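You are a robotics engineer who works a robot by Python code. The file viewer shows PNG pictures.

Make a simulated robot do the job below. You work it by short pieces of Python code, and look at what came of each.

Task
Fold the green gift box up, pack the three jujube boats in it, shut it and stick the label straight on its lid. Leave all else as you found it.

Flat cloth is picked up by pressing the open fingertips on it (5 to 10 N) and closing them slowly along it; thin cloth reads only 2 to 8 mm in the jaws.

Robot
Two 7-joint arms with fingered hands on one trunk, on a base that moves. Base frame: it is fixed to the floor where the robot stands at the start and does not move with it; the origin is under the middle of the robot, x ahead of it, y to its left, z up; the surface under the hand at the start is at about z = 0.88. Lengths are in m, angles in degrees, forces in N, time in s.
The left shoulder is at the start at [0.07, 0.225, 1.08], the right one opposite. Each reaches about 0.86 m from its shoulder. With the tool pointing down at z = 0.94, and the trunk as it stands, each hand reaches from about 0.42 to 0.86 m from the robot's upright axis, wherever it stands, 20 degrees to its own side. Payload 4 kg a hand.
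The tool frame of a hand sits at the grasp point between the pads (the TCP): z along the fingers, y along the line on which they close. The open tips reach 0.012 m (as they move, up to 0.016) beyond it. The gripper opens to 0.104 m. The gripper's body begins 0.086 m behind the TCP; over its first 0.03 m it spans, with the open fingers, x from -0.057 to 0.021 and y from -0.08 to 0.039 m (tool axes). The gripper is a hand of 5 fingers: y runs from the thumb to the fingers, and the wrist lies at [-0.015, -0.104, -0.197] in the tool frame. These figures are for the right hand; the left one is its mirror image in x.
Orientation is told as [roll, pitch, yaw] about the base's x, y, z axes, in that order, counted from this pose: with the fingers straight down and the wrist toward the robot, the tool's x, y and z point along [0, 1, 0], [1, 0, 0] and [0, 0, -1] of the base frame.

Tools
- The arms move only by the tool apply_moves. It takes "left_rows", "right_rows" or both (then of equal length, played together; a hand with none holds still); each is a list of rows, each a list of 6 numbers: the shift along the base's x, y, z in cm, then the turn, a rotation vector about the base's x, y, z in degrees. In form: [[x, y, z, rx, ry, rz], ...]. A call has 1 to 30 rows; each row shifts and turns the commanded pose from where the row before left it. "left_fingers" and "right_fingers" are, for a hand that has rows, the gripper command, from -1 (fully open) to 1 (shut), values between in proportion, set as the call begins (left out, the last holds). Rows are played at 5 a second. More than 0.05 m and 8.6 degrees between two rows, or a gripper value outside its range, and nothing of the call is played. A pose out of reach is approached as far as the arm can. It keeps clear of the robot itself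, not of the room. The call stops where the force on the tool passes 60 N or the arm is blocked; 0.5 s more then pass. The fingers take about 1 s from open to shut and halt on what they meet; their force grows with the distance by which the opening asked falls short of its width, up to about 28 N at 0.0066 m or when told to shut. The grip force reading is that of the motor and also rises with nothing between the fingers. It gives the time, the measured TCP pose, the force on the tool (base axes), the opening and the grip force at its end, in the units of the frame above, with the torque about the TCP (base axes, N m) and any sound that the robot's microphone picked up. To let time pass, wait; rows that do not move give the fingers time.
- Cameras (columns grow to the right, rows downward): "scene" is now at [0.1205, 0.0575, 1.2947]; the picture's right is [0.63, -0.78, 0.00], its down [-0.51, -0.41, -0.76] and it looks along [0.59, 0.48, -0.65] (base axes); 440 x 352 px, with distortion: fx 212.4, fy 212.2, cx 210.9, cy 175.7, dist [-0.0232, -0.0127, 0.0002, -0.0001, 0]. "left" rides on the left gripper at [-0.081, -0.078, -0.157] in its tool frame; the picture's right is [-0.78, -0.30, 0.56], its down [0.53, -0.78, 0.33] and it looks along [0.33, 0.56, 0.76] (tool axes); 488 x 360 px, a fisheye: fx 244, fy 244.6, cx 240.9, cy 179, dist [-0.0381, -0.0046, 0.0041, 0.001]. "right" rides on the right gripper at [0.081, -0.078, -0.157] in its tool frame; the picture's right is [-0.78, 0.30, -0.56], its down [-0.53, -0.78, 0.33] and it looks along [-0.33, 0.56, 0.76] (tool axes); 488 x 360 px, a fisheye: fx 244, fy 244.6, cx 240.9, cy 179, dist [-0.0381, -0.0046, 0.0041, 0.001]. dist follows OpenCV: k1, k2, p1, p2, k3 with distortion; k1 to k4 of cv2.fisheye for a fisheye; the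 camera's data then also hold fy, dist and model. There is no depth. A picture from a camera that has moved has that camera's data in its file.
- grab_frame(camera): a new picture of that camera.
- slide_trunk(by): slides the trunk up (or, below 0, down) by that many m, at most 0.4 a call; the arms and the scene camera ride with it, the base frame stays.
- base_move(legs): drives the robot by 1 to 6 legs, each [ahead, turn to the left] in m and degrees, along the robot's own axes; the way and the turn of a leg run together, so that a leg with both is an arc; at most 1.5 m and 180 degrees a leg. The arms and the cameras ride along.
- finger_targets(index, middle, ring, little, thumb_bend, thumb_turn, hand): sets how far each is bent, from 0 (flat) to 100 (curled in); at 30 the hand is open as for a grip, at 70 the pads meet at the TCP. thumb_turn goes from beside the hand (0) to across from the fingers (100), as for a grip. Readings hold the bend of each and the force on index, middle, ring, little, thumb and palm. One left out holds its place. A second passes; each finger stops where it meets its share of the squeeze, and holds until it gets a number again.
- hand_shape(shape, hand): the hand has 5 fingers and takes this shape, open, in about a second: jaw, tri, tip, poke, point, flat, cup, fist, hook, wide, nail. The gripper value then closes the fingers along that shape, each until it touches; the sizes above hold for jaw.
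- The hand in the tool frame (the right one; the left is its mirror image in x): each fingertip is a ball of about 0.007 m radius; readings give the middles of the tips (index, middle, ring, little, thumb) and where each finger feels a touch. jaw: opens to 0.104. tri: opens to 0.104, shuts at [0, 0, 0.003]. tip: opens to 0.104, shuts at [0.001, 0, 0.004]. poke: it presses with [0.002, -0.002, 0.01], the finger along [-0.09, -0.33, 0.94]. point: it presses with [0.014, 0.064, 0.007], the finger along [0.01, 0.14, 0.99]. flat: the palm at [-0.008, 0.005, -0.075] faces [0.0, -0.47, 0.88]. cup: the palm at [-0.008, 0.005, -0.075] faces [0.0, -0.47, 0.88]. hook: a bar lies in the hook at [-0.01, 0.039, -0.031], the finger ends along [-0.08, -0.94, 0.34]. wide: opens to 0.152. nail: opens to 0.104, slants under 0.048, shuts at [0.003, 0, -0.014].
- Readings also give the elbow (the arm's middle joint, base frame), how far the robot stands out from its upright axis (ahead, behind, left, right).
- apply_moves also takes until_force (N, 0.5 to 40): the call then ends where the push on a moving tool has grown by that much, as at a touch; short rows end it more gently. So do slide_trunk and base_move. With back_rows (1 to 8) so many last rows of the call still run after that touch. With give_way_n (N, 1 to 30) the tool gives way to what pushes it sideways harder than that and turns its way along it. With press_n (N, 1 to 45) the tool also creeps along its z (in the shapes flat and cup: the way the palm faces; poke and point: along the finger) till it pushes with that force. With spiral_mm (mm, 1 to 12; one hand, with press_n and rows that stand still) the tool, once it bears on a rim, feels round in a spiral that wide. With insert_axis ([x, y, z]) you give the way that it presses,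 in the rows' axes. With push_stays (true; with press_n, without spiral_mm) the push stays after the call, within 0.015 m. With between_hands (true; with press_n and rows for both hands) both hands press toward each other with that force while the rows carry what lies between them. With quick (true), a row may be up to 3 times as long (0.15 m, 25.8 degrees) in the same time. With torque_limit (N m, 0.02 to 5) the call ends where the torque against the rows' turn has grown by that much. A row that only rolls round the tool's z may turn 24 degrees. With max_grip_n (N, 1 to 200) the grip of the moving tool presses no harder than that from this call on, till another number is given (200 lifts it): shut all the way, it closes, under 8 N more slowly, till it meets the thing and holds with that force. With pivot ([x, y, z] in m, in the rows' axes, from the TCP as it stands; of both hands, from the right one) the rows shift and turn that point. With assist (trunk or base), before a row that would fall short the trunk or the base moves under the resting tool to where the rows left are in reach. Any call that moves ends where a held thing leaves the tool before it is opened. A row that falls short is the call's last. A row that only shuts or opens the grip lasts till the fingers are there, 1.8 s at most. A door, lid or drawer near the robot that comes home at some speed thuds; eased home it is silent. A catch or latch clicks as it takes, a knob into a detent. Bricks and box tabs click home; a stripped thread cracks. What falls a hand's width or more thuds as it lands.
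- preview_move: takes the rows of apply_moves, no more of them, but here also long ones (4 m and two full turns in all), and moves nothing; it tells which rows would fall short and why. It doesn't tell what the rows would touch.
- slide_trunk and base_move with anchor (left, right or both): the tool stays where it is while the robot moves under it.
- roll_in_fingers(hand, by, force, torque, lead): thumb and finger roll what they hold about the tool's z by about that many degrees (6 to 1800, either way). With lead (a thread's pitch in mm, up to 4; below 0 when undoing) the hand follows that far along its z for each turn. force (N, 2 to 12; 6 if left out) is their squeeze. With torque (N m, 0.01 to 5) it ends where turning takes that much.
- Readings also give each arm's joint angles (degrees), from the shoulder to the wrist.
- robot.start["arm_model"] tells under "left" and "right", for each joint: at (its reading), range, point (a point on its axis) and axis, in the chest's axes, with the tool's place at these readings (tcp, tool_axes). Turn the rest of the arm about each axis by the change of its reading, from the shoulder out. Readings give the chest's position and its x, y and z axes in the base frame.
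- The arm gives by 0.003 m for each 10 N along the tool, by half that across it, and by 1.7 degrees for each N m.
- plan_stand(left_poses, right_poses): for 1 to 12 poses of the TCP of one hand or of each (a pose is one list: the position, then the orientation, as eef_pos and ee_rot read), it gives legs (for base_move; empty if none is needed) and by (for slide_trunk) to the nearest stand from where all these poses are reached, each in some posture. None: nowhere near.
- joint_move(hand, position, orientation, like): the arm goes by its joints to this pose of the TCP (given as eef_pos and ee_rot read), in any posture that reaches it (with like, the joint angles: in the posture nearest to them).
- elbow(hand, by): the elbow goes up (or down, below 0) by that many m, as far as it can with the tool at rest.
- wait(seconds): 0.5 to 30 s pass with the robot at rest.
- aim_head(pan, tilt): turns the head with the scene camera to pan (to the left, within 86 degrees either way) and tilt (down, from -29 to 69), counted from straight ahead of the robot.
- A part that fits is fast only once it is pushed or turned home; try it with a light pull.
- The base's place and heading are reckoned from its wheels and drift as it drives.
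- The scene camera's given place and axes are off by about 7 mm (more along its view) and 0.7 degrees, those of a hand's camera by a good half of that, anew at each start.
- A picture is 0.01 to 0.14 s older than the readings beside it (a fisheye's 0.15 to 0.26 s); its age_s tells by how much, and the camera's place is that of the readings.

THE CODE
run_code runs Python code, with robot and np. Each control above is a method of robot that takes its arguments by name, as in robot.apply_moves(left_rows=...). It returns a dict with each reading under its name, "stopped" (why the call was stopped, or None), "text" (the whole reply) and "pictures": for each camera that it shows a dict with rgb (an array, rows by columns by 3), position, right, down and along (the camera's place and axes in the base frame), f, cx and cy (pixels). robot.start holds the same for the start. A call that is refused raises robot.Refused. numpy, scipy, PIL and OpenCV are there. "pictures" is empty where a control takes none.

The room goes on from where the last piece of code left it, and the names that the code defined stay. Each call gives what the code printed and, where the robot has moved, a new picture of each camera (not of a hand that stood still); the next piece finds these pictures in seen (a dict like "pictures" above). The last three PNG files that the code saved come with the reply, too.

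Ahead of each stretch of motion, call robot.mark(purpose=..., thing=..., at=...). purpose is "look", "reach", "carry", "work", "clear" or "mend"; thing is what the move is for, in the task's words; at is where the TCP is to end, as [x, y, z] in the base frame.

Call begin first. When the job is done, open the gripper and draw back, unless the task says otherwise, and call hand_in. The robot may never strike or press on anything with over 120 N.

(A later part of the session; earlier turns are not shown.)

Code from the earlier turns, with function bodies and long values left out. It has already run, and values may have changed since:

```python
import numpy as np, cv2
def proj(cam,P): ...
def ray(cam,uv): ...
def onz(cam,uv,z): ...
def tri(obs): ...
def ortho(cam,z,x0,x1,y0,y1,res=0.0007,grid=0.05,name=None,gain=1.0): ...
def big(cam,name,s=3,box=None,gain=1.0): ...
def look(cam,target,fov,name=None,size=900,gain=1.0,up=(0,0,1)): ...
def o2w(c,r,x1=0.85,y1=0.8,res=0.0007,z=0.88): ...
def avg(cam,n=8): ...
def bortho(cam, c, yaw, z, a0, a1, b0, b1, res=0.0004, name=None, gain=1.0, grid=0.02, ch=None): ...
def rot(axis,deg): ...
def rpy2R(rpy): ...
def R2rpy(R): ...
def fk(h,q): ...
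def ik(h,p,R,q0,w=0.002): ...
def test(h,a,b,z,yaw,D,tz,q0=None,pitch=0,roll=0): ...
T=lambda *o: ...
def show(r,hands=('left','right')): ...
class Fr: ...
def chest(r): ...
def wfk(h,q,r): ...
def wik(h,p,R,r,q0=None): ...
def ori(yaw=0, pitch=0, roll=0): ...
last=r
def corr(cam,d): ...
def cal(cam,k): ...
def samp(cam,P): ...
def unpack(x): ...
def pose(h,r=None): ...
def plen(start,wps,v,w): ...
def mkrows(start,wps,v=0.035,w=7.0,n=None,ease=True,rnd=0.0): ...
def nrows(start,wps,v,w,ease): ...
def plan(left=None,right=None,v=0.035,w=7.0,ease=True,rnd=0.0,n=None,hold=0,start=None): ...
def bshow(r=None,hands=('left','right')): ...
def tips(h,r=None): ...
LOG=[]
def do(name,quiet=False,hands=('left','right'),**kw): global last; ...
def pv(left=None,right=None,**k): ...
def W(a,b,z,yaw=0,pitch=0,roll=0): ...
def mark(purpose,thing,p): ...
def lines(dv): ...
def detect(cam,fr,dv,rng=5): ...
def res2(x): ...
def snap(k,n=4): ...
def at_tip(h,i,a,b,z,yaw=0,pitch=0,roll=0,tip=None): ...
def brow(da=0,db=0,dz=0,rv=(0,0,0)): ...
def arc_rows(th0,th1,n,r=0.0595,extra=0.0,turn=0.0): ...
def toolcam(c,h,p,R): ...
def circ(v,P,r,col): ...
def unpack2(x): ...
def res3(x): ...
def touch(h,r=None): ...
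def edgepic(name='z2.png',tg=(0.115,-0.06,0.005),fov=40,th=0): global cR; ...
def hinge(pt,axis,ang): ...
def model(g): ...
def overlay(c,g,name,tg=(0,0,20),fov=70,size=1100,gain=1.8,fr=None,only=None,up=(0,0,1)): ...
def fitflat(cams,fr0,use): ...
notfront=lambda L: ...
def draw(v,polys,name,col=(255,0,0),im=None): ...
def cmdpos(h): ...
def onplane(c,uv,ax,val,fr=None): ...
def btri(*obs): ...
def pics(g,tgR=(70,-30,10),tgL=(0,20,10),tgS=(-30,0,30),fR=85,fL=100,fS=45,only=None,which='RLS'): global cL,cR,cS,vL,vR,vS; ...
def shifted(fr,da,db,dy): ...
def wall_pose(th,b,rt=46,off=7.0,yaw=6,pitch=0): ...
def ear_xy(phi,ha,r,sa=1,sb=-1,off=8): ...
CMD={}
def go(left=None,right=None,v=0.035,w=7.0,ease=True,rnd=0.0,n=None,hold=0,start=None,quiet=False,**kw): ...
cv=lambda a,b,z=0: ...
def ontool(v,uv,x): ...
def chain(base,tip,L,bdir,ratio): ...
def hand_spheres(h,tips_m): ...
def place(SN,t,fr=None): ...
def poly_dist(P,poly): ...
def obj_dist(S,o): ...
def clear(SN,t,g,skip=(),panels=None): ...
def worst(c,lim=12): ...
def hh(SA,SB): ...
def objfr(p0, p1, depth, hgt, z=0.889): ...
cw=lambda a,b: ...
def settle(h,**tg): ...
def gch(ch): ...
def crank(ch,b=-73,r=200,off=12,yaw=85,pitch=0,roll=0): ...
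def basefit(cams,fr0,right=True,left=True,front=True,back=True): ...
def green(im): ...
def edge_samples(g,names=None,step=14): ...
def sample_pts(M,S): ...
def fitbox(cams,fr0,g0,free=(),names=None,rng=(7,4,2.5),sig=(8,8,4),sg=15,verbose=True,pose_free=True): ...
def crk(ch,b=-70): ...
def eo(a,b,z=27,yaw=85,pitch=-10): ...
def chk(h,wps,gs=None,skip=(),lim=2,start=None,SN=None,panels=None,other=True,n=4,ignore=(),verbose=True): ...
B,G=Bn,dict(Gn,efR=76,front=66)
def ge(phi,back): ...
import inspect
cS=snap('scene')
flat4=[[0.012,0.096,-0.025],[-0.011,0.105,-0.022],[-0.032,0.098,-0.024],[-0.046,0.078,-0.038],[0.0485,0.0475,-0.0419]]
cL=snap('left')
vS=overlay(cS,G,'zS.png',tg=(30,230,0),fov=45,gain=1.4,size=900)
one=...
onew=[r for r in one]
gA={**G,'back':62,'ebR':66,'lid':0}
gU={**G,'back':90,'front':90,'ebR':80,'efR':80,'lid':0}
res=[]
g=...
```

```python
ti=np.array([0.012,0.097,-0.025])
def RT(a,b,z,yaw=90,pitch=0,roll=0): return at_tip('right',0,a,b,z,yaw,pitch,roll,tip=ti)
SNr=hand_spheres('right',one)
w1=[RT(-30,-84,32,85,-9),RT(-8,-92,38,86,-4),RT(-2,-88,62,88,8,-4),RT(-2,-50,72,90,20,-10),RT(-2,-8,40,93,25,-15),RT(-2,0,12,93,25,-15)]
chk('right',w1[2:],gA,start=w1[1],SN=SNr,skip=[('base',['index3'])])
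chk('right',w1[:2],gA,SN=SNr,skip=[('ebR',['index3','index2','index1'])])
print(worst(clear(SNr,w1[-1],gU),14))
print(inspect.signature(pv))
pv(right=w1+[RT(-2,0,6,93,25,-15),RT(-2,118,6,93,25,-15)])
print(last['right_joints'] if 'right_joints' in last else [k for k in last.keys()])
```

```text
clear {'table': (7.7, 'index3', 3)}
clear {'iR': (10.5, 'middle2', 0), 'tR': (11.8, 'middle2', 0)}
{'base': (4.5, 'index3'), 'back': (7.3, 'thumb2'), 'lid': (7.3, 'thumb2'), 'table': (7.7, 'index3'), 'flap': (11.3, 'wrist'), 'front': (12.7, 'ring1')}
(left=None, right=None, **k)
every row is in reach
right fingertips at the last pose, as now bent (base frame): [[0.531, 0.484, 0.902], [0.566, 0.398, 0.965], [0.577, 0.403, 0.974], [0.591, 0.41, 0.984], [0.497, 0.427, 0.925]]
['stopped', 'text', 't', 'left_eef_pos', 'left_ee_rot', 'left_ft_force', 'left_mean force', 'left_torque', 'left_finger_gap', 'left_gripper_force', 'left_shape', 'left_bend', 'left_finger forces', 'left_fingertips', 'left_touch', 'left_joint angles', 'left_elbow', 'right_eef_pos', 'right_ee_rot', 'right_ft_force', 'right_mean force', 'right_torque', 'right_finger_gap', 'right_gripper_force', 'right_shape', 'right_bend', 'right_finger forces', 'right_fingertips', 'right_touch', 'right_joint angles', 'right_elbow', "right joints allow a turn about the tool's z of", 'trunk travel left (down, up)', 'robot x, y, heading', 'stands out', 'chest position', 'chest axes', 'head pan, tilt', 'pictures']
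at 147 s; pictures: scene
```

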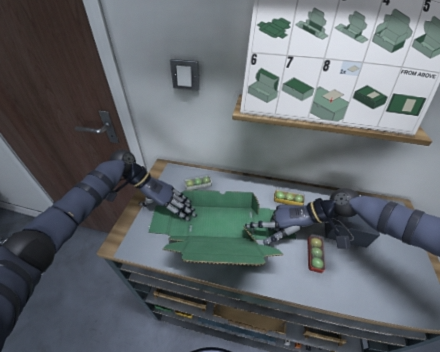

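```python
mark("reach","green gift box, floor",w1[-1])
r=go(right=w1[:3],v=0.018,start='cmd',rnd=0.0,hold=2)
cR=snap('right'); cS=snap('scene'); cL=snap('left')
fr,g=fitbox([cR,cS,cL],B,{**G,'back':62,'ebR':66,'lid':0},free=('back','ebR','efR','front'),rng=(10,6,3),pose_free=True)
overlay(cR,g,'zR.png',tg=(0,-80,30),fov=80,fr=fr); overlay(cS,g,'zS.png',tg=(-20,0,30),fov=45,gain=1.4,size=900,fr=fr)
print(last['right_fingertips'])
```

```text
t 149.8 stopped None
L box [ 35.9 198.  -18.2] rpy [   3.3    0.4 -105.3] F [ 0.2  5.  29.2] gap 0.1665 fingers bend [0.0, 0.0, 3.0, 0.0, 0.0, 100.0] ff [5.9, 8.6, 5.4, 0.0, 12.1, 0.0]
R box [   9.6 -188.9   51.8] rpy [-4.4  8.  87.8] F [ 0.3 -0.6 -0.1] gap 0.0486 fingers bend [0.0, 92.0, 92.0, 93.0, 34.0, 39.0] ff [0.0, 0.0, 0.1, 0.0, 0.1, 0.0]
  | left_mean force: [-1.35, 4.15, 29.12] | left_touch: [[-0.0111, 0.0958, -0.0191], [0.0098, 0.1098, -0.0183], [0.03, 0.0942, -0.017], -, [-0.0012, -0.0781, -0.0137]] | right_mean force: [0.17, -0.3, -0.05] | right joints allow a turn about the tool's z of: [190.0, -140.0]
edges 149 med 0.78 shift [1.8 0.3 0.3] sd [0.2 0.2 0.1 0.2 1.  3.4 0.9] {'back': 60.5, 'ebR': 67.9, 'efR': 79.1, 'front': 70.4}
[[0.0116, 0.0964, -0.0244], [-0.0103, -0.0132, -0.0428], [-0.0242, -0.0157, -0.0471], [-0.0406, -0.017, -0.0534], [0.0485, 0.0475, -0.0419]]
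at 150 s; pictures: scene, right, zR.png, zS.png
```

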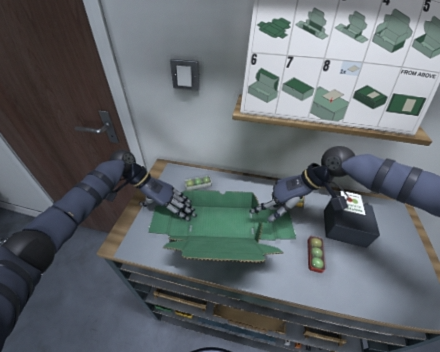

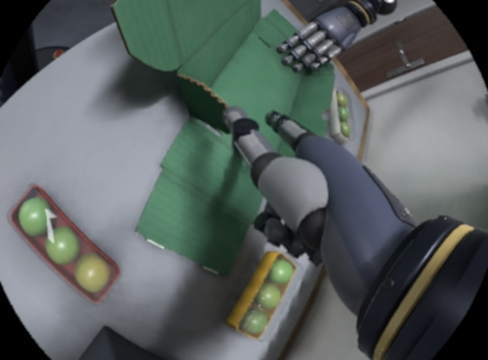

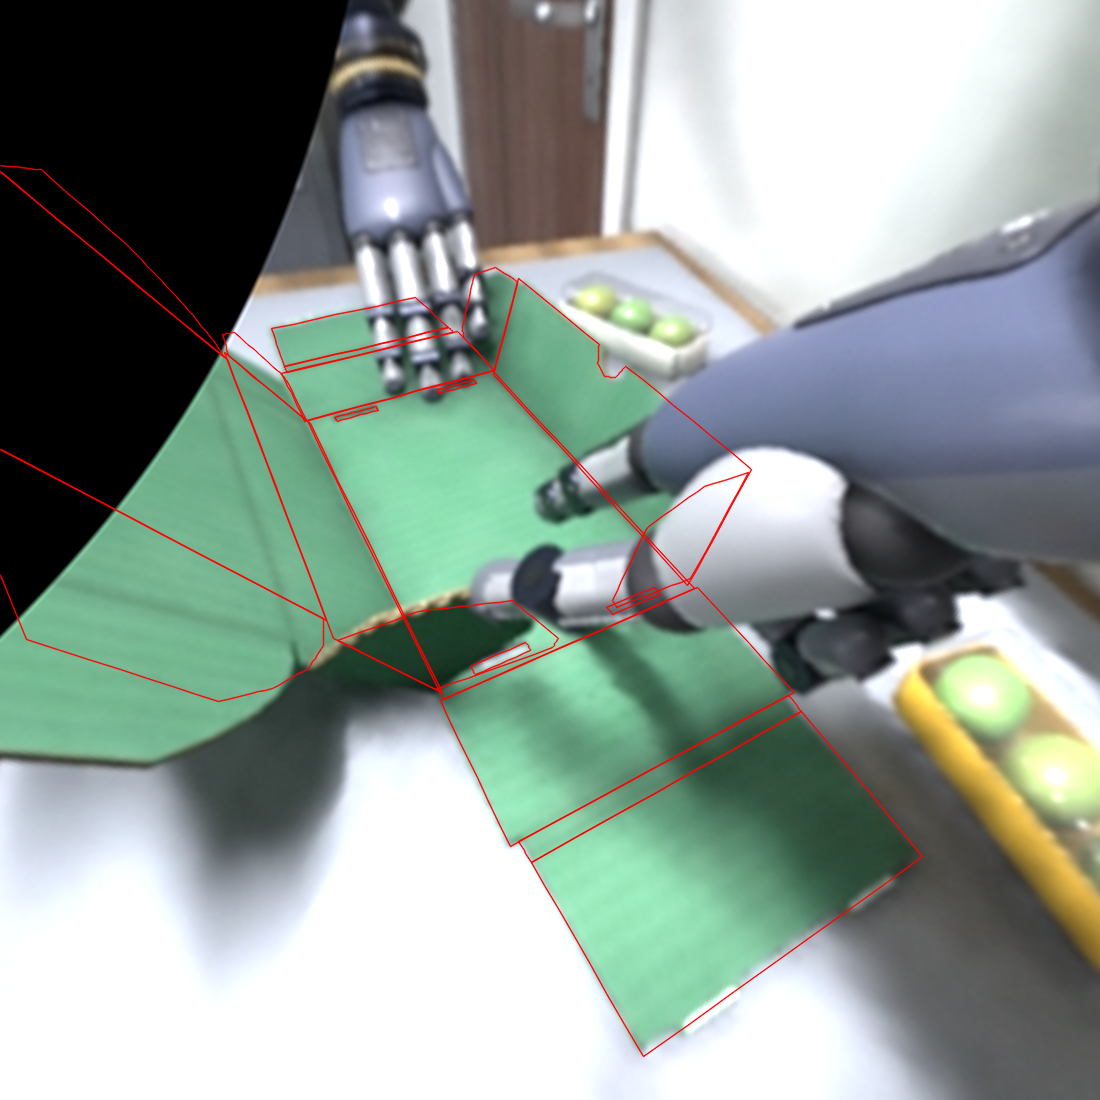

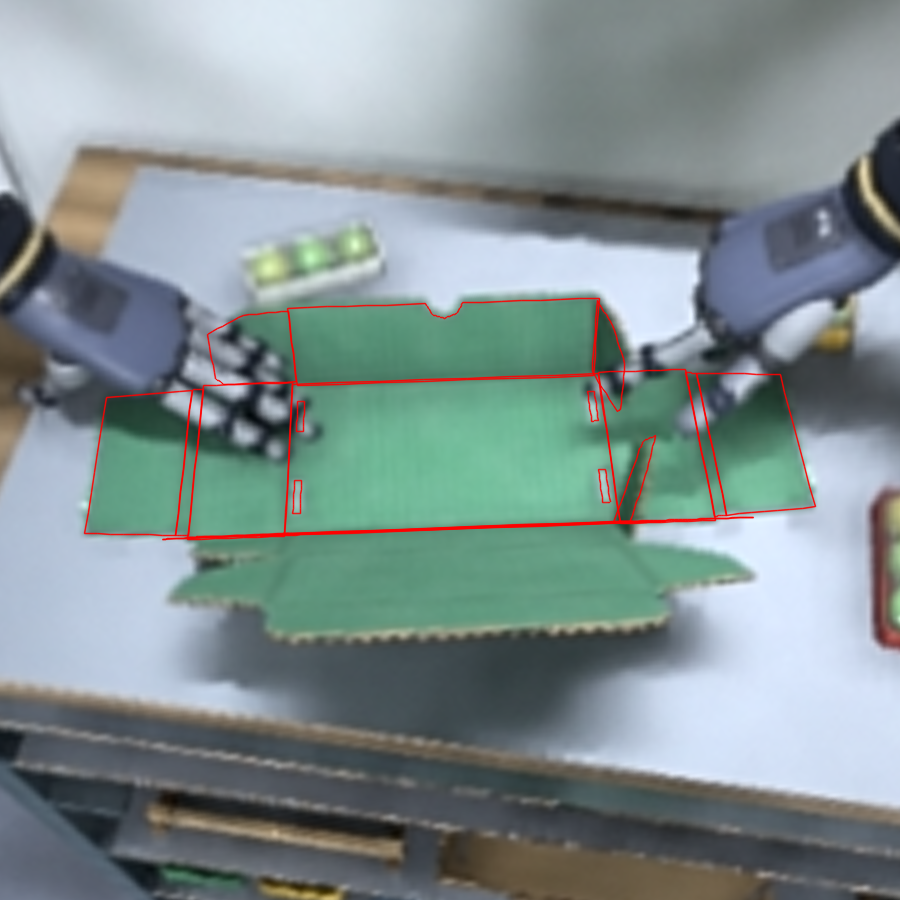

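```python
fr,g=fitbox([cR,cS,cL],B,{**G,'back':49,'ebR':68,'lid':0},free=('back','ebR','efR','front'),rng=(6,4,2.5),pose_free=True)
G.update({k:float(g[k]) for k in ('back','ebR','efR','front')})
if chk('right',w1[3:],G,skip=[('base',['index3'])]):
    r=go(right=w1[3:],v=0.025,start='cmd')
    r=do('apply_moves',right_rows=[brow(dz=-2)]*2+[[0]*6]*4,press_n=10,push_stays=True,insert_axis=[0,0,-1])
    print(tips('right')[0], last['right_fingertips'][0])
```

```text
edges 179 med 0.8 shift [1.9 0.1 0.3] sd [0.2 0.2 0.1 0.1 0.7 3.3 0.9] {'back': 49.9, 'ebR': 71.7, 'efR': 79.7, 'front': 70.5}
clear {'table': (7.5, 'index3', 2)}
t 151.7 stopped None
L box [ 35.9 198.  -18.1] rpy [   3.3    0.3 -105.3] F [ 0.4  3.3 28.7] gap 0.1665 fingers bend [0.0, 0.0, 3.0, 0.0, 0.0, 100.0] ff [5.2, 10.1, 4.7, 0.1, 11.9, 0.0]
R box [ 23.9 -97.5  32.2] rpy [-15.1  25.3  92.8] F [ 0.7  1.1 -0.3] gap 0.0486 fingers bend [0.0, 92.0, 92.0, 93.0, 34.0, 39.0] ff [0.1, 0.0, 0.0, 0.0, 0.0, 0.0]
  | left_touch: [[-0.0111, 0.0964, -0.0193], [0.0099, 0.1093, -0.0179], [0.0302, 0.094, -0.017], -, [-0.0011, -0.0781, -0.0134]] | right joints allow a turn about the tool's z of: [170.0, -150.0]
t 153.3 stopped None
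L box [ 35.8 198.  -18.1] rpy [   3.3    0.4 -105.3] F [ 1.   5.4 28.2] gap 0.1665 fingers bend [0.0, 0.0, 3.0, 0.0, 0.0, 100.0] ff [5.7, 8.4, 5.4, 0.1, 11.5, 0.0]
R box [ 23.4 -97.9  20.6] rpy [-15.3  23.9  92.8] F [ 0.5 -3.4  6.6] gap 0.0511 fingers bend [0.0, 92.0, 92.0, 93.0, 34.0, 39.0] ff [7.0, 0.0, 0.0, 0.1, 0.0, 0.0]
  | left_mean force: [-0.57, 4.92, 28.98] | left_touch: [[-0.01, 0.096, -0.0187], [0.0098, 0.1089, -0.0178], [0.0293, 0.0937, -0.0167], -, [-0.0005, -0.079, -0.0138]] | right_mean force: [1.66, -2.7, 7.23] | right_still pressing with: 10 | right_touch: [[0.0142, 0.1037, -0.0276], -, -, -, -] | right joints allow a turn about the tool's z of: [130.0, -150.0]
[-2.4  5.   4. ] [0.0128, 0.1018, -0.0315]
at 153 s; pictures: scene, right
```

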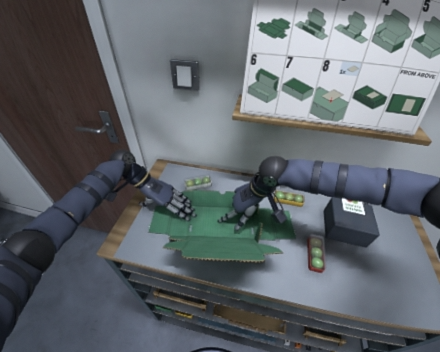

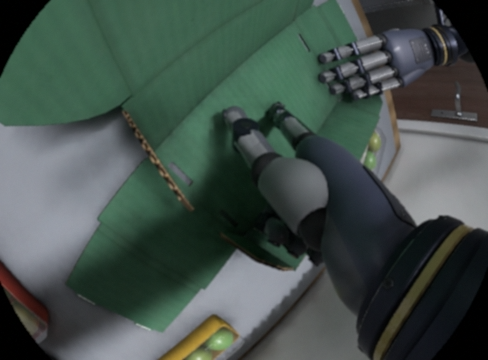

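```python
B=fr
tl=np.array([-0.012,0.0965,-0.0245])
def LT(a,b,z,yaw=-90,pitch=0,roll=0,tip=None): return at_tip('left',0,a,b,z,yaw,pitch,roll,tip=tl if tip is None else tip)
def ear_pt(psi,phi,r,s,sa,sb,off=8.2):
    p,f=np.radians(psi),np.radians(phi)
    u=np.array([sa*np.cos(p),0,np.sin(p)]); n=np.array([-sa*np.sin(p),0,np.cos(p)]); bb=np.array([0,sb,0.])
    e=np.cos(f)*bb+np.sin(f)*n; m=-np.cos(f)*n+np.sin(f)*bb
    return np.array([sa*57.7,sb*100.1,0])+s*u+r*e+off*m
onel=[[-0.012,0.0965,-0.0245],[0.0103,-0.0132,-0.0428],[0.0242,-0.0157,-0.0471],[0.0406,-0.017,-0.0534],[-0.0008,-0.085,-0.016]]
SNl=hand_spheres('left',onel)
c0=cmdpos('left'); print(np.round(B.l(c0[0])*1000) if isinstance(c0,tuple) else c0, np.round(B.l(CMD['left'][0])*1000))
up=[LT(-2,112,14,-105,2),LT(0,135,60,-102,5)]
ov=[LT(45,165,85,-96,6),LT(88,160,80,-92,6)]
chk('left',up,G,skip=[('base',['index3','middle3','ring3']),('sL',['index3','middle3','ring3'])],ignore=('table',))
chk('left',ov,G,start=up[-1]); chk('left',ov,G,start=up[-1],SN=SNl)
mid=hand_spheres('left',[onel[0],[0.011,0.04,0.006],[0.028,0.04,0.002],[0.043,0.04,-0.014],onel[4]]); chk('left',ov,G,start=up[-1],SN=mid)
phis=[0,20,40,60,80,100,120,135,148]
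ep=[LT(*ear_pt(69,f,42-10*f/148,25,1,1),-92,4) for f in phis]
gs=[{**G,'front':69,'efL':f} for f in phis]
pre=LT(88,143,30,-92,4)
chk('left',[pre],G,start=ov[-1],SN=SNl)
chk('left',ep,gs,start=pre,SN=SNl,skip=[('efL',['index3','index2'])])
for p,g in zip(ep,gs): print(np.round(B.l(p[0]+p[1]@tl)*1000),worst(clear(SNl,p,g),12))
pv(left=up+ov+[pre]+ep)
```

```text
[ 34. 199. -38.] [ 33. 198.  -5.]
NOT CLEAR {'efL': (0.0, 'little3', 0), 'front': (6.2, 'little3', 0), 'sL': (8.2, 'ring2', 0), 'base': (8.9, 'ring2', 0)}
clear {}
clear {}
clear {}
clear {'efL': (6.5, 'index2', 0)}
clear {'efL': (9.5, 'index1', 0)}
[ 74. 142.  20.] {'efL': (-7.9, 'index2')}
[ 61. 141.  26.] {'efL': (-4.6, 'index2')}
[ 49. 135.  30.] {'efL': (-1.6, 'index2')}
[ 40. 126.  34.] {'efL': (1.1, 'index2')}
[ 34. 115.  36.] {'efL': (1.6, 'index3')}
[ 33. 102.  36.] {'efL': (1.8, 'index3')}
[35. 90. 35.] {'efL': (1.9, 'index3')}
[40. 83. 34.] {'efL': (2.0, 'index3')}
[44. 77. 32.] {'efL': (2.0, 'index3')}
every row is in reach
left fingertips at the last pose, as now bent (base frame): [[0.578, 0.453, 0.902], [0.601, 0.445, 0.899], [0.616, 0.463, 0.897], [0.629, 0.481, 0.917], [0.547, 0.631, 0.915]]
at 153 s; pictures: scene
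```

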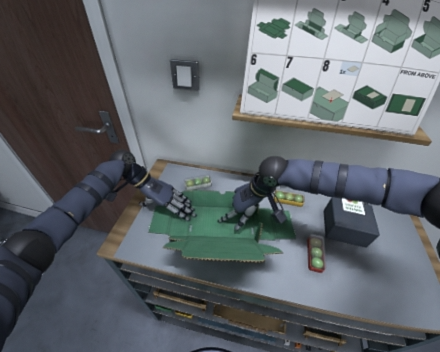

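```python
mark("reach","green gift box, far left ear",pre)
r=do('apply_moves',left_rows=[brow(dz=6),brow(da=-1,dz=12),brow(da=-1,db=4,dz=18),brow(db=8,dz=20),brow(da=2,db=8,dz=18)])
print(tips('left'))
r=do('finger_targets',hand='left',middle=92,ring=92,little=92,quiet=True)
if chk('left',ov,G,SN=mid):
    r=go(left=ov,v=0.018,hold=2)
print(last['left_bend'],last['left_fingertips'])
```

```text
t 155.6 stopped None
L box [ 34.1 220.2  37.4] rpy [   2.1    2.9 -105.7] F [0.4 0.4 0.7] gap 0.1598 fingers bend [5.0, 0.0, 9.0, 0.0, 0.0, 100.0] ff [0.0, 0.0, 0.0, 0.0, 0.1, 0.0]
R box [ 23.1 -94.   19.9] rpy [-14.9  23.3  93.2] F [-1.9 -0.2 11.2] gap 0.0498 fingers bend [0.0, 92.0, 92.0, 93.0, 34.0, 38.0] ff [11.0, 0.0, 0.0, 0.1, 0.0, 0.0]
  | right_still pressing with: 10 | right_touch: [[0.0121, 0.1027, -0.027], -, -, -, -] | left joints allow a turn about the tool's z of: [100.0, -200.0]
[[  0.4 134.6  50.2]
 [ 15.8 114.5  50.3]
 [ 35.4 128.2  48.4]
 [ 55.5 131.1  72.9]
 [ 55.6 300.4  56.7]]
clear {}
t 160.2 stopped None
L box [102.  258.2  66.3] rpy [ -0.1   6.  -92. ] F [ 0.4 -0.2 -0.4] gap 0.1597 fingers bend [5.0, 92.0, 92.0, 87.0, 0.0, 100.0] ff [0.0, 0.0, 0.1, 0.0, 0.0, 0.0]
R box [ 22.4 -90.8  21.3] rpy [-14.9  22.7  93.1] F [-2.4  3.7 10.6] gap 0.0484 fingers bend [0.0, 92.0, 92.0, 93.0, 35.0, 37.0] ff [10.7, 0.0, 0.0, 0.1, 0.1, 0.0]
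  | left_mean force: [0.13, -0.07, 0.16] | right_mean force: [-3.47, 2.42, 10.95] | right_still pressing with: 10 | right_touch: [[0.0147, 0.1027, -0.0247], -, -, -, -] | left joints allow a turn about the tool's z of: [20.0, -220.0]
[5.0, 92.0, 92.0, 87.0, 0.0, 100.0] [[-0.0086, 0.0908, -0.0177], [0.01, -0.0136, -0.0418], [0.0241, -0.0165, -0.0493], [0.0336, -0.0169, -0.042], [-0.0004, -0.0839, -0.0151]]
at 160 s; pictures: scene, right, left
```

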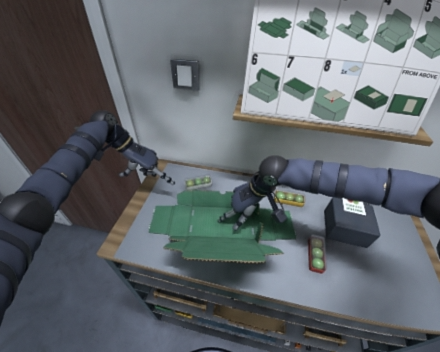

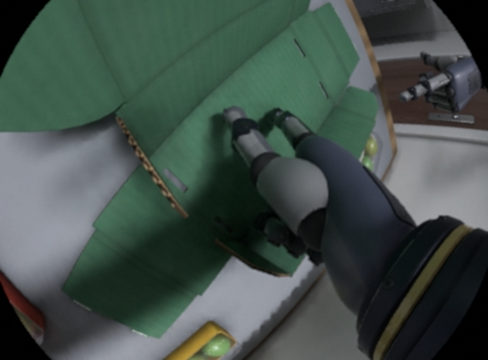

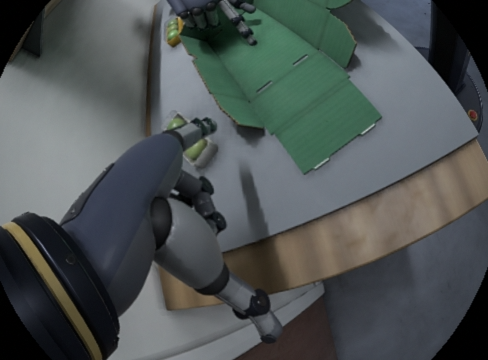

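```python
cR=snap('right'); cS=snap('scene'); cL=snap('left')
fr,g=fitbox([cR,cS,cL],B,G,free=('back','ebR','efR','front'),rng=(7,4,2.5),pose_free=True)
overlay(cL,g,'zL.png',tg=(20,100,20),fov=75,fr=fr); overlay(cR,g,'zR.png',tg=(0,0,0),fov=100,fr=fr)
print(tips('right')[0],last['right_fingertips'][0], last['right_joint angles'], last['chest position'])
print(LOG[-4][1]['text'] if isinstance(LOG[-4],tuple) and isinstance(LOG[-4][1],dict) and 'text' in LOG[-4][1] else type(LOG[-4]))
```

```text
edges 198 med 0.79 shift [-0.3  2.   0. ] sd [0.2 0.2 0.1 0.1 0.6 1.  0.4] {'back': 50.0, 'ebR': 68.3, 'efR': 78.1, 'front': 65.5}
[-1.5  6.3  4.6] [0.0122, 0.0971, -0.0266] [77.1, 34.9, -97.8, 93.5, 74.8, -56.7, -35.6] [0.0438, 0.2354, 1.279]
<class 'tuple'>
at 160 s; pictures: zL.png, zR.png
```

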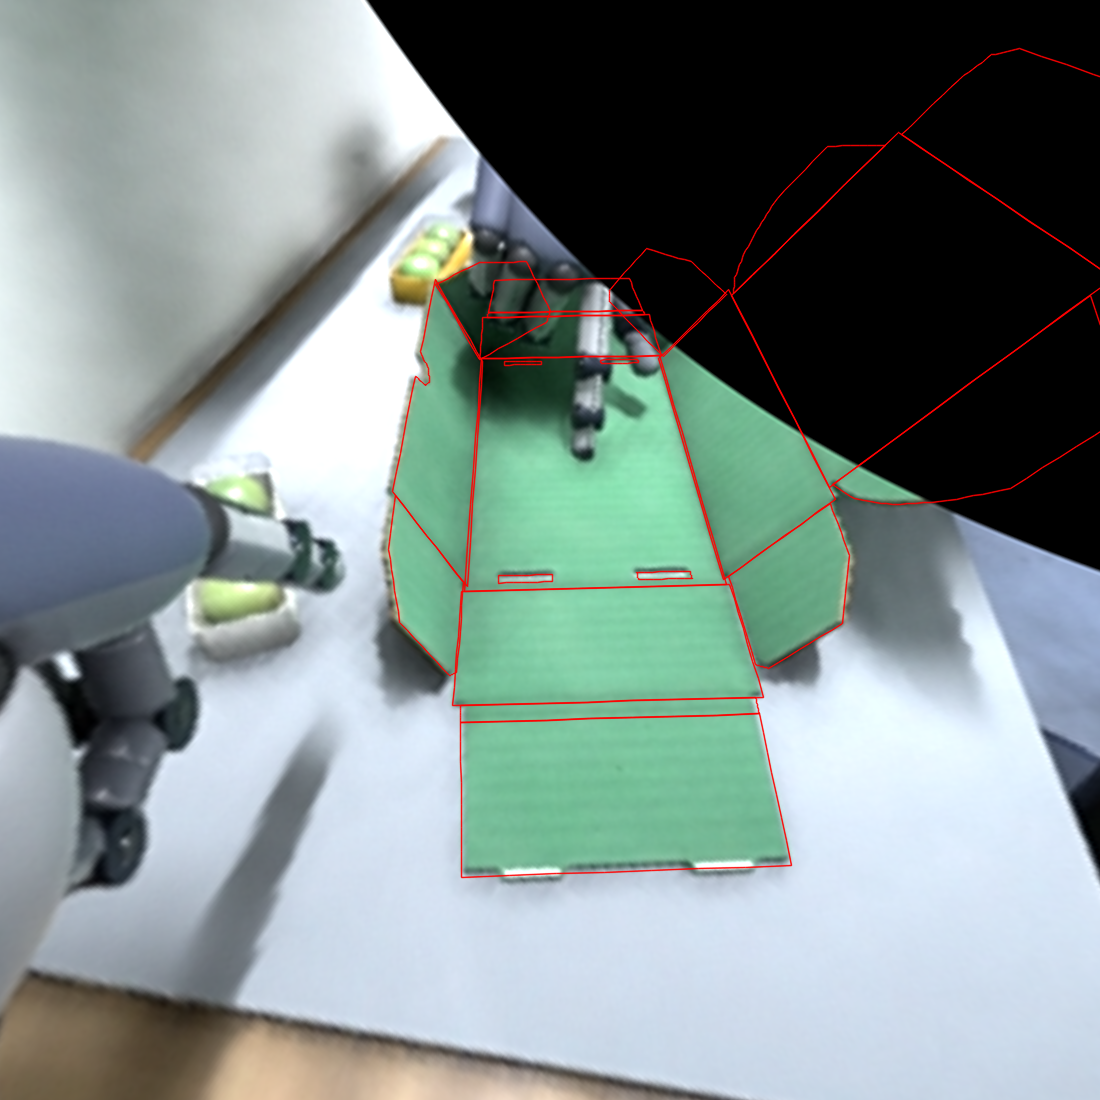

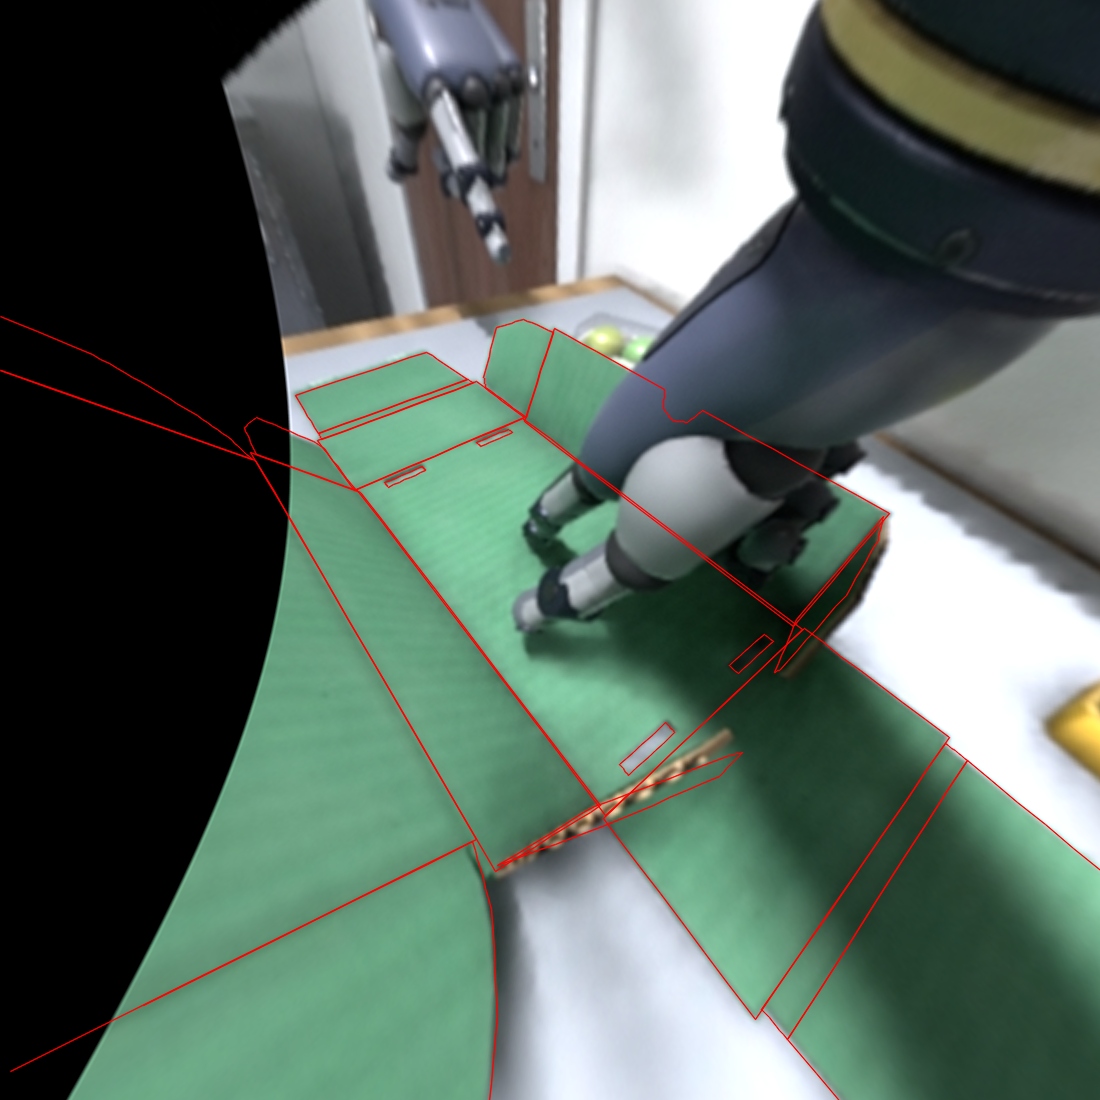

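```python
B=fr; G.update(back=50,ebR=71,efR=77,front=66)
tl=np.array(last['left_fingertips'][0]); SNl=hand_spheres('left',last['left_fingertips'])
phis=[0,20,40,60,80,100,120,135,148]
ep=[LT(*ear_pt(69,f,42-9*f/148,24,1,1),-92,4) for f in phis]
ep[0]=LT(79,143,22,-92,4)
gs=[{**G,'front':69,'efL':f} for f in phis]
pre=LT(89,144,34,-92,4)
ok=chk('left',[pre],G) and chk('left',ep,gs,start=pre,skip=[('efL',['index3','index2'])])
if ok:
    go(left=[pre],v=0.022,quiet=True)
    mark("work","green gift box, far left ear",ep[-1])
    r=go(left=ep,v=0.010,start='cmd',hold=2)
    cR=snap('right'); cL=snap('left'); cS=snap('scene')
    fr,g=fitbox([cR,cS,cL],B,{**G,'efL':142},free=('efL','front'),rng=(9,5,2.5),pose_free=True)
    overlay(cL,g,'zL.png',tg=(30,100,20),fov=70,fr=fr); overlay(cR,g,'zR.png',tg=(30,100,20),fov=45,fr=fr)
    print(tips('left')[0])
```

```text
clear {'efL': (4.6, 'index3', 0)}
clear {'efL': (9.0, 'index1', 1)}
t 165.2 stopped None
L box [ 58.7 166.8  20.2] rpy [  0.1   4.1 -92. ] F [ 0.7 -0.4  0.5] gap 0.1509 fingers bend [12.0, 92.0, 92.0, 92.0, 0.0, 100.0] ff [0.8, 0.0, 0.1, 0.0, 0.1, 0.0]
R box [ 23.1 -92.4  22.1] rpy [-14.9  22.7  93. ] F [-1.6  3.8 11. ] gap 0.0484 fingers bend [0.0, 92.0, 92.0, 93.0, 34.0, 39.0] ff [10.7, 0.0, 0.0, 0.0, 0.0, 0.0]
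  | left_mean force: [-0.82, 0.82, 0.06] | left_touch: [[-0.0032, 0.0905, -0.0096], -, -, -, -] | right_mean force: [-2.86, 2.51, 10.83] | right_still pressing with: 10 | right_touch: [[0.0151, 0.1023, -0.0234], -, -, -, -] | left joints allow a turn about the tool's z of: [50.0, -180.0]
edges 190 med 0.75 shift [ 0.5 -0.4  0.4] sd [0.2 0.2 0.1 0.6 0.6] {'efL': 146.4, 'front': 67.9}
[48.  85.6 24. ]
at 165 s; pictures: scene, left, zL.png, zR.png
```

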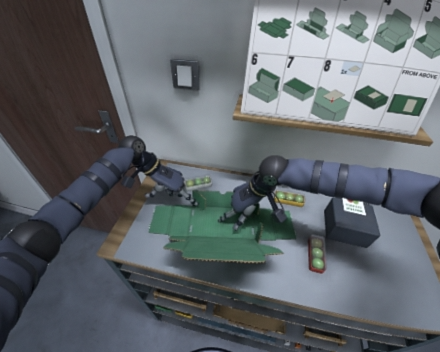

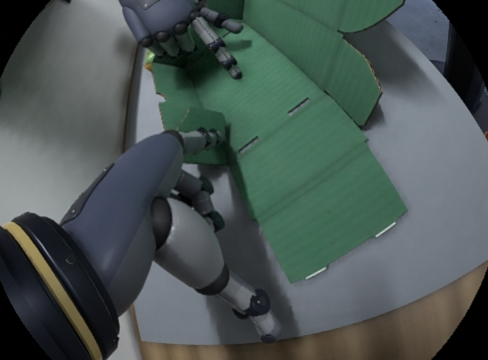

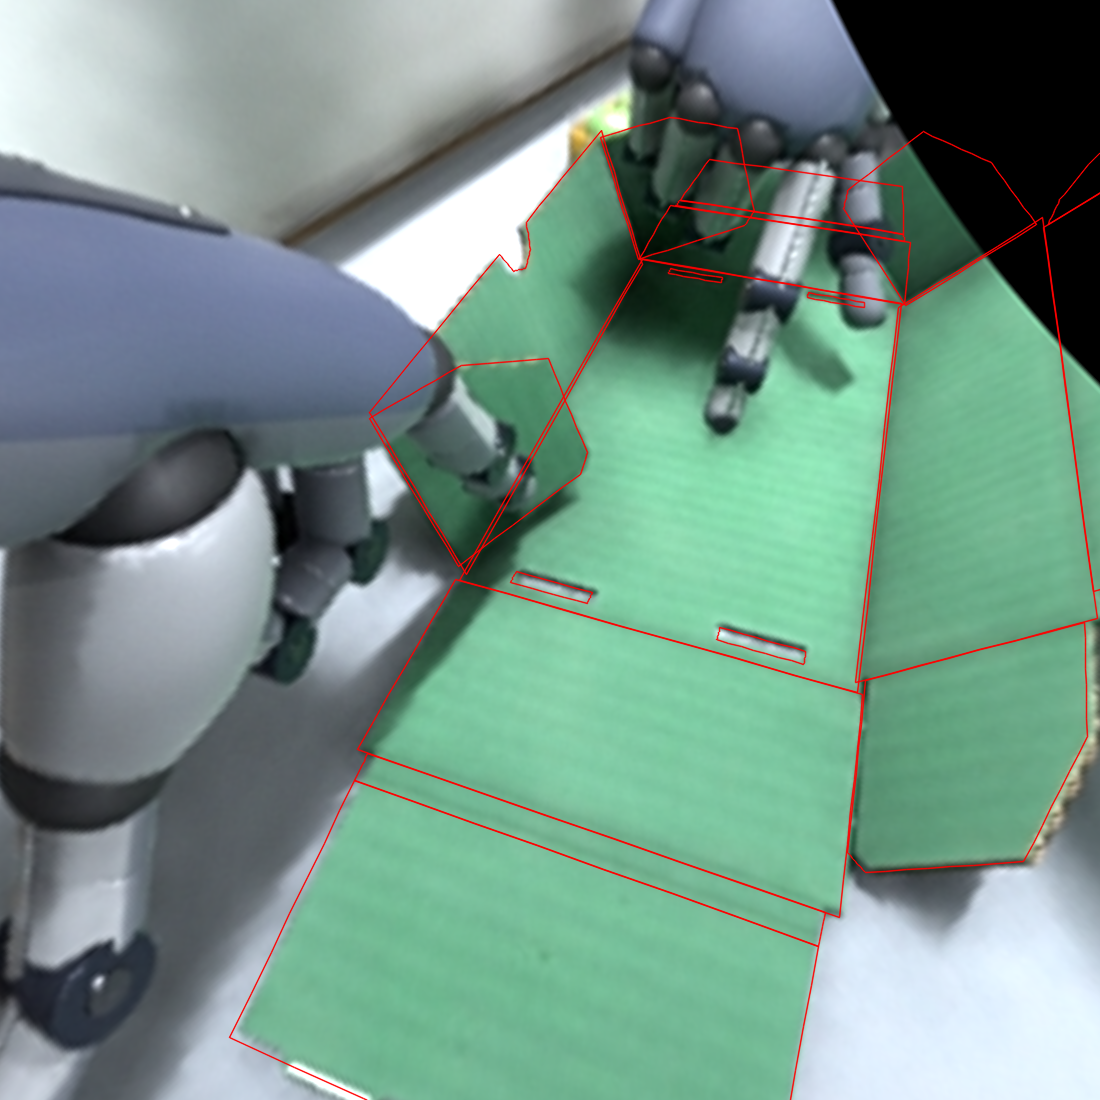

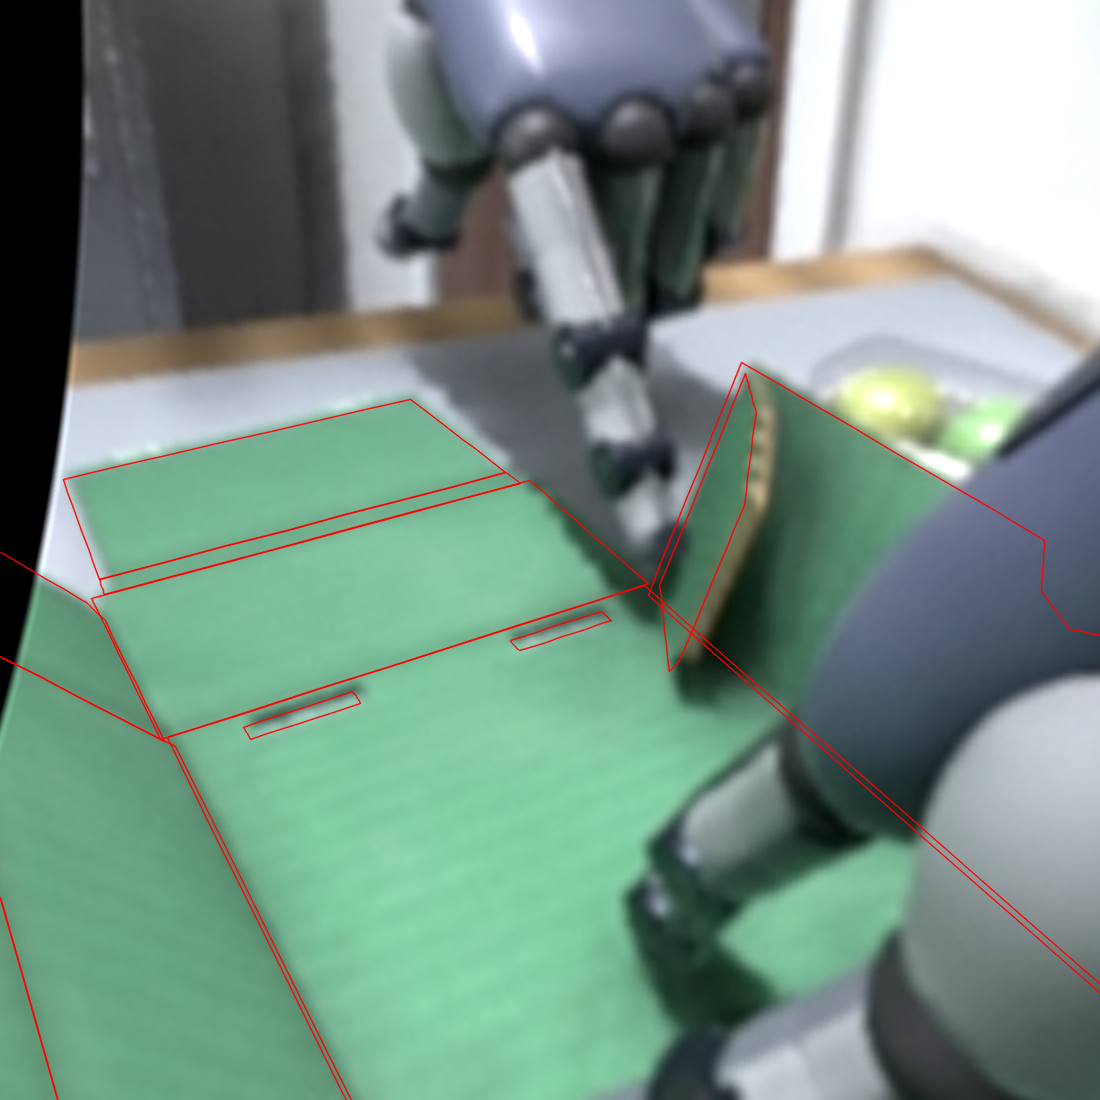

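```python
B=fr; G.update(front=67,efL=75)
tl=np.array([-0.0105,0.0935,-0.0215]); onel[0]=list(tl); SNl=hand_spheres('left',onel)
w1=[LT(36,98,30,-92,4),LT(22,122,32,-90,4)]
w2=[LT(0,150,36,-88,4),LT(-50,178,34,-84,3),LT(-92,176,22,-80,2),LT(-92,147,14,-80,1)]
phis=[0,20,40,60,80,100,120,135,148]
ep=[LT(*ear_pt(51+7*min(1,f/60),f,43-9*f/148,25,-1,1),-80-8*min(1,f/80),1+3*min(1,f/60)) for f in phis]
gs=[{**G,'back':51+7*min(1,f/60),'ebL':f} for f in phis]
chk('left',w1,G,SN=SNl,skip=[('efL',['index3','index2','index1'])])
chk('left',w2,G,start=w1[-1],SN=SNl)
chk('left',ep,gs,start=w2[-1],SN=SNl,skip=[('ebL',['index3','index2'])])
for p,g in zip(ep,gs): print(np.round(B.l(p[0]+p[1]@tl)*1000),worst(clear(SNl,p,g),12))
pv(left=w1+w2+ep)
```

```text
clear {}
NOT CLEAR {'ebL': (-0.2, 'index2', 3), 'efL': (8.5, 'index3', 0), 'table': (9.7, 'index3', 3)}
clear {'table': (10.0, 'index3', 0), 'ebL': (10.2, 'index1', 1)}
[-80. 143.  14.] {'ebL': (-9.4, 'index2'), 'table': (10.0, 'index3')}
[-67. 142.  24.] {'ebL': (-7.7, 'index2')}
[-55. 136.  32.] {'ebL': (-4.1, 'index2')}
[-46. 127.  37.] {'ebL': (-0.9, 'index2')}
[-40. 115.  40.] {'ebL': (1.6, 'index3')}
[-39. 102.  41.] {'ebL': (1.8, 'index3')}
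[-41.  89.  40.] {'ebL': (2.0, 'index3')}
[-45.  81.  37.] {'ebL': (2.1, 'index3')}
[-50.  76.  34.] {'ebL': (2.1, 'index3')}
every row is in reach
left fingertips at the last pose, as now bent (base frame): [[0.484, 0.439, 0.916], [0.472, 0.532, 0.955], [0.485, 0.539, 0.96], [0.495, 0.541, 0.965], [0.442, 0.599, 0.932]]
at 165 s; pictures: scene
```

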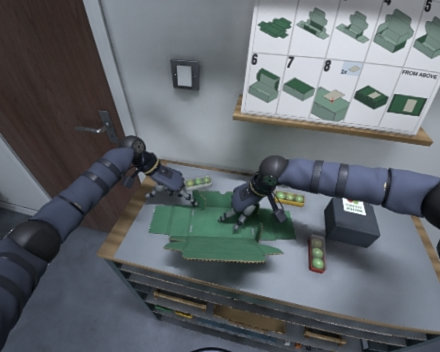

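```python
w2=[LT(-2,152,36,-88,4),LT(-52,180,34,-84,3),LT(-98,178,22,-79,2),LT(-99,150,14,-78,1)]
mark("reach","green gift box, near left ear",w2[-1])
go(left=w1+w2[:1],v=0.02,start='cmd',quiet=True)
print(last['left_fingertips'][0],last['left_bend'])
do('finger_targets',hand='left',index=0,quiet=True)
print(last['left_fingertips'][0],last['left_bend'])
if chk('left',w2[1:],G,SN=SNl):
    go(left=w2[1:],v=0.022,start='cmd')
cR=snap('right'); cL=snap('left'); cS=snap('scene')
fr,g=fitbox([cR,cS,cL],B,G,free=('efL','front','back','ebL'),rng=(7,4,2.5),pose_free=True)
overlay(cL,g,'zL.png',tg=(-30,100,20),fov=80,fr=fr)
print(tips('left')[0],last['left_fingertips'][0])
```

```text
[-0.0059, 0.0833, -0.011] [11.0, 92.0, 92.0, 92.0, 0.0, 100.0]
[-0.0118, 0.0976, -0.0245] [0.0, 92.0, 92.0, 92.0, 0.0, 100.0]
clear {'ebL': (7.2, 'index2', 2), 'table': (9.7, 'index3', 2)}
t 170.5 stopped None
L box [-108.5  243.3   -6.5] rpy [  0.3   0.9 -78.1] F [-0.1  0.1 -0.3] gap 0.1657 fingers bend [0.0, 92.0, 92.0, 92.0, 0.0, 100.0] ff [0.0, 0.1, 0.1, 0.1, 0.0, 0.1]
R box [ 22.  -91.9  22.6] rpy [-14.9  22.7  92.6] F [-2.2  4.1 10.2] gap 0.0486 fingers bend [0.0, 92.0, 92.0, 93.0, 34.0, 39.0] ff [10.6, 0.0, 0.0, 0.0, 0.0, 0.0]
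  | right_still pressing with: 10 | right_touch: [[0.0145, 0.1012, -0.0225], -, -, -, -] | left joints allow a turn about the tool's z of: [160.0, -160.0]
edges 190 med 0.65 shift [ 0.8 -0.1 -0.3] sd [0.2 0.2 0.1 0.8 0.9 0.1 2.6] {'efL': 74.8, 'front': 68.1, 'back': 49.7, 'ebL': 2.9}
[-99.9 145.   16.4] [-0.0118, 0.0976, -0.0245]
at 170 s; pictures: scene, left, zL.png
```

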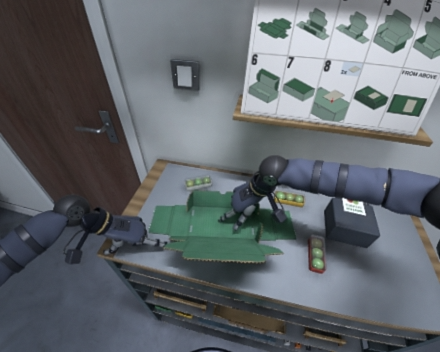

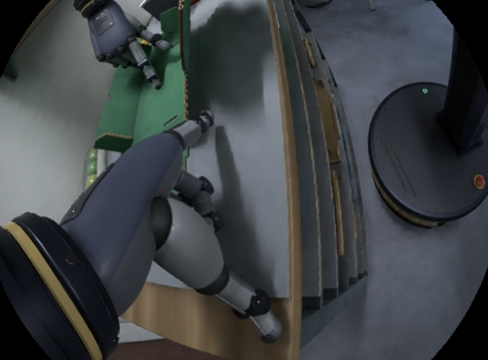

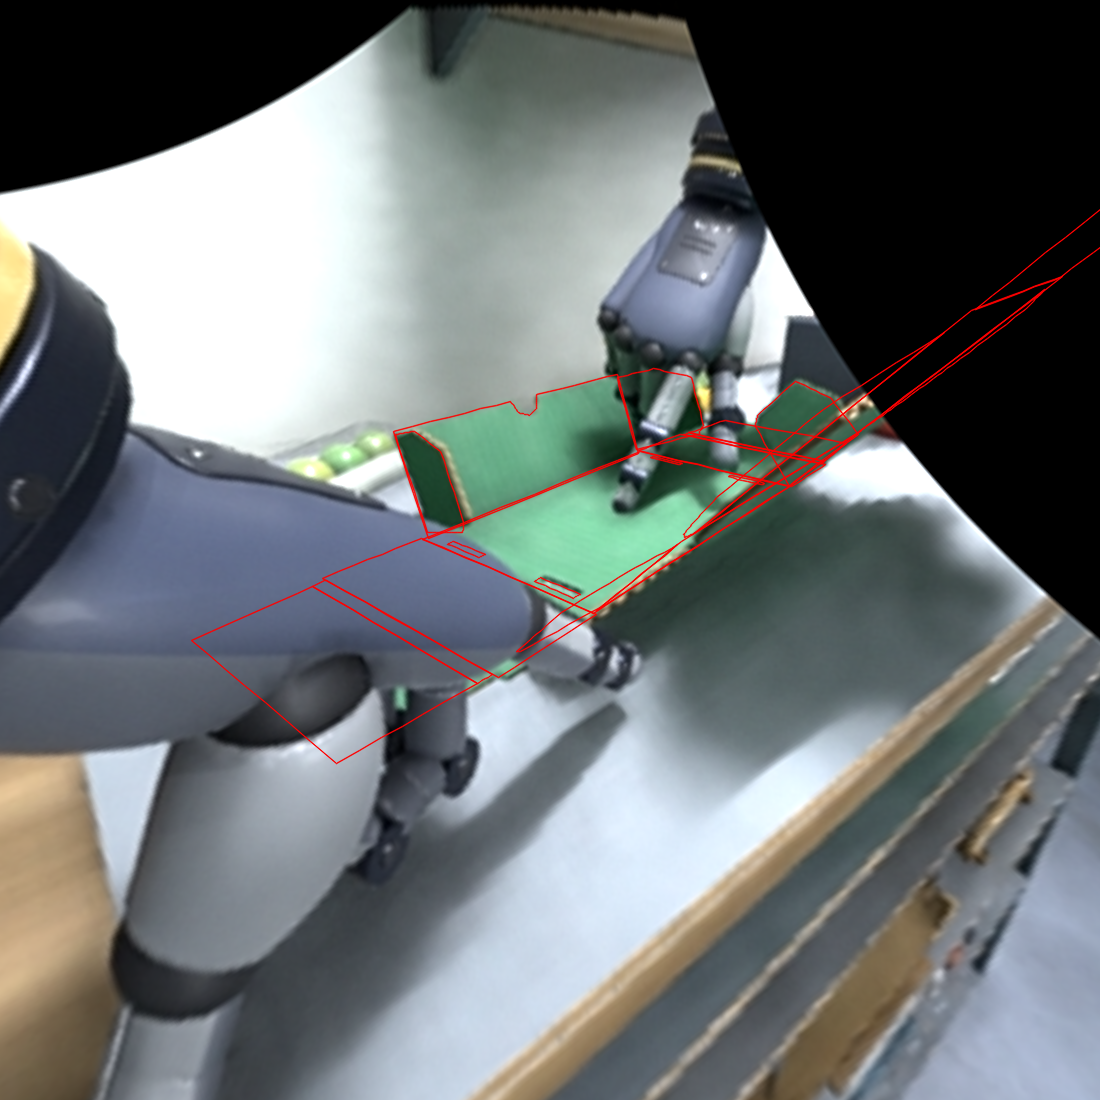

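```python
B=fr; G.update(front=68,efL=75,back=50)
tl=np.array([-0.0118,0.097,-0.0245]); onel[0]=list(tl); SNl=hand_spheres('left',onel)
ep=[LT(*ear_pt(51+7*min(1,f/60),f,43-9*f/148,25,-1,1),-78-10*min(1,f/80),1+3*min(1,f/60)) for f in phis]
mark("work","green gift box, near left ear",ep[-1])
r=go(left=ep[:5],v=0.010,start='cmd',hold=1)
cR=snap('right'); cL=snap('left'); cS=snap('scene')
fr,g=fitbox([cR,cS,cL],B,{**G,'back':56,'ebL':80},free=('back','ebL'),rng=(12,6,3),pose_free=False)
overlay(cL,g,'zL.png',tg=(-30,100,20),fov=80,fr=fr); overlay(cR,g,'zR.png',tg=(-40,100,30),fov=55,fr=fr)
print(tips('left')[0],last['left_fingertips'][0])
```

```text
t 173.6 stopped None
L box [-30.3 213.   24. ] rpy [  0.5   4.  -87.8] F [ 0.4  1.8 -0.2] gap 0.1717 fingers bend [0.0, 92.0, 92.0, 92.0, 0.0, 100.0] ff [0.7, 0.0, 0.1, 0.1, 0.0, 0.0]
R box [ 21.5 -92.9  22.5] rpy [-14.9  22.7  92.9] F [-1.5  2.  10.3] gap 0.0482 fingers bend [0.0, 92.0, 92.0, 93.0, 34.0, 39.0] ff [10.6, 0.0, 0.0, 0.1, 0.0, 0.0]
  | left_touch: [[-0.0067, 0.1099, -0.0325], -, -, -, -] | right_still pressing with: 10 | right_touch: [[0.0155, 0.1015, -0.0218], -, -, -, -] | left joints allow a turn about the tool's z of: [130.0, -160.0]
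edges 210 med 1.04 shift [0. 0. 0.] sd [8.  8.  4.  0.1 1.7] {'back': 60.3, 'ebL': 71.8}
[-37.6 109.5  48.3] [-0.011, 0.1012, -0.0315]
at 175 s; pictures: scene, left, zL.png, zR.png
```

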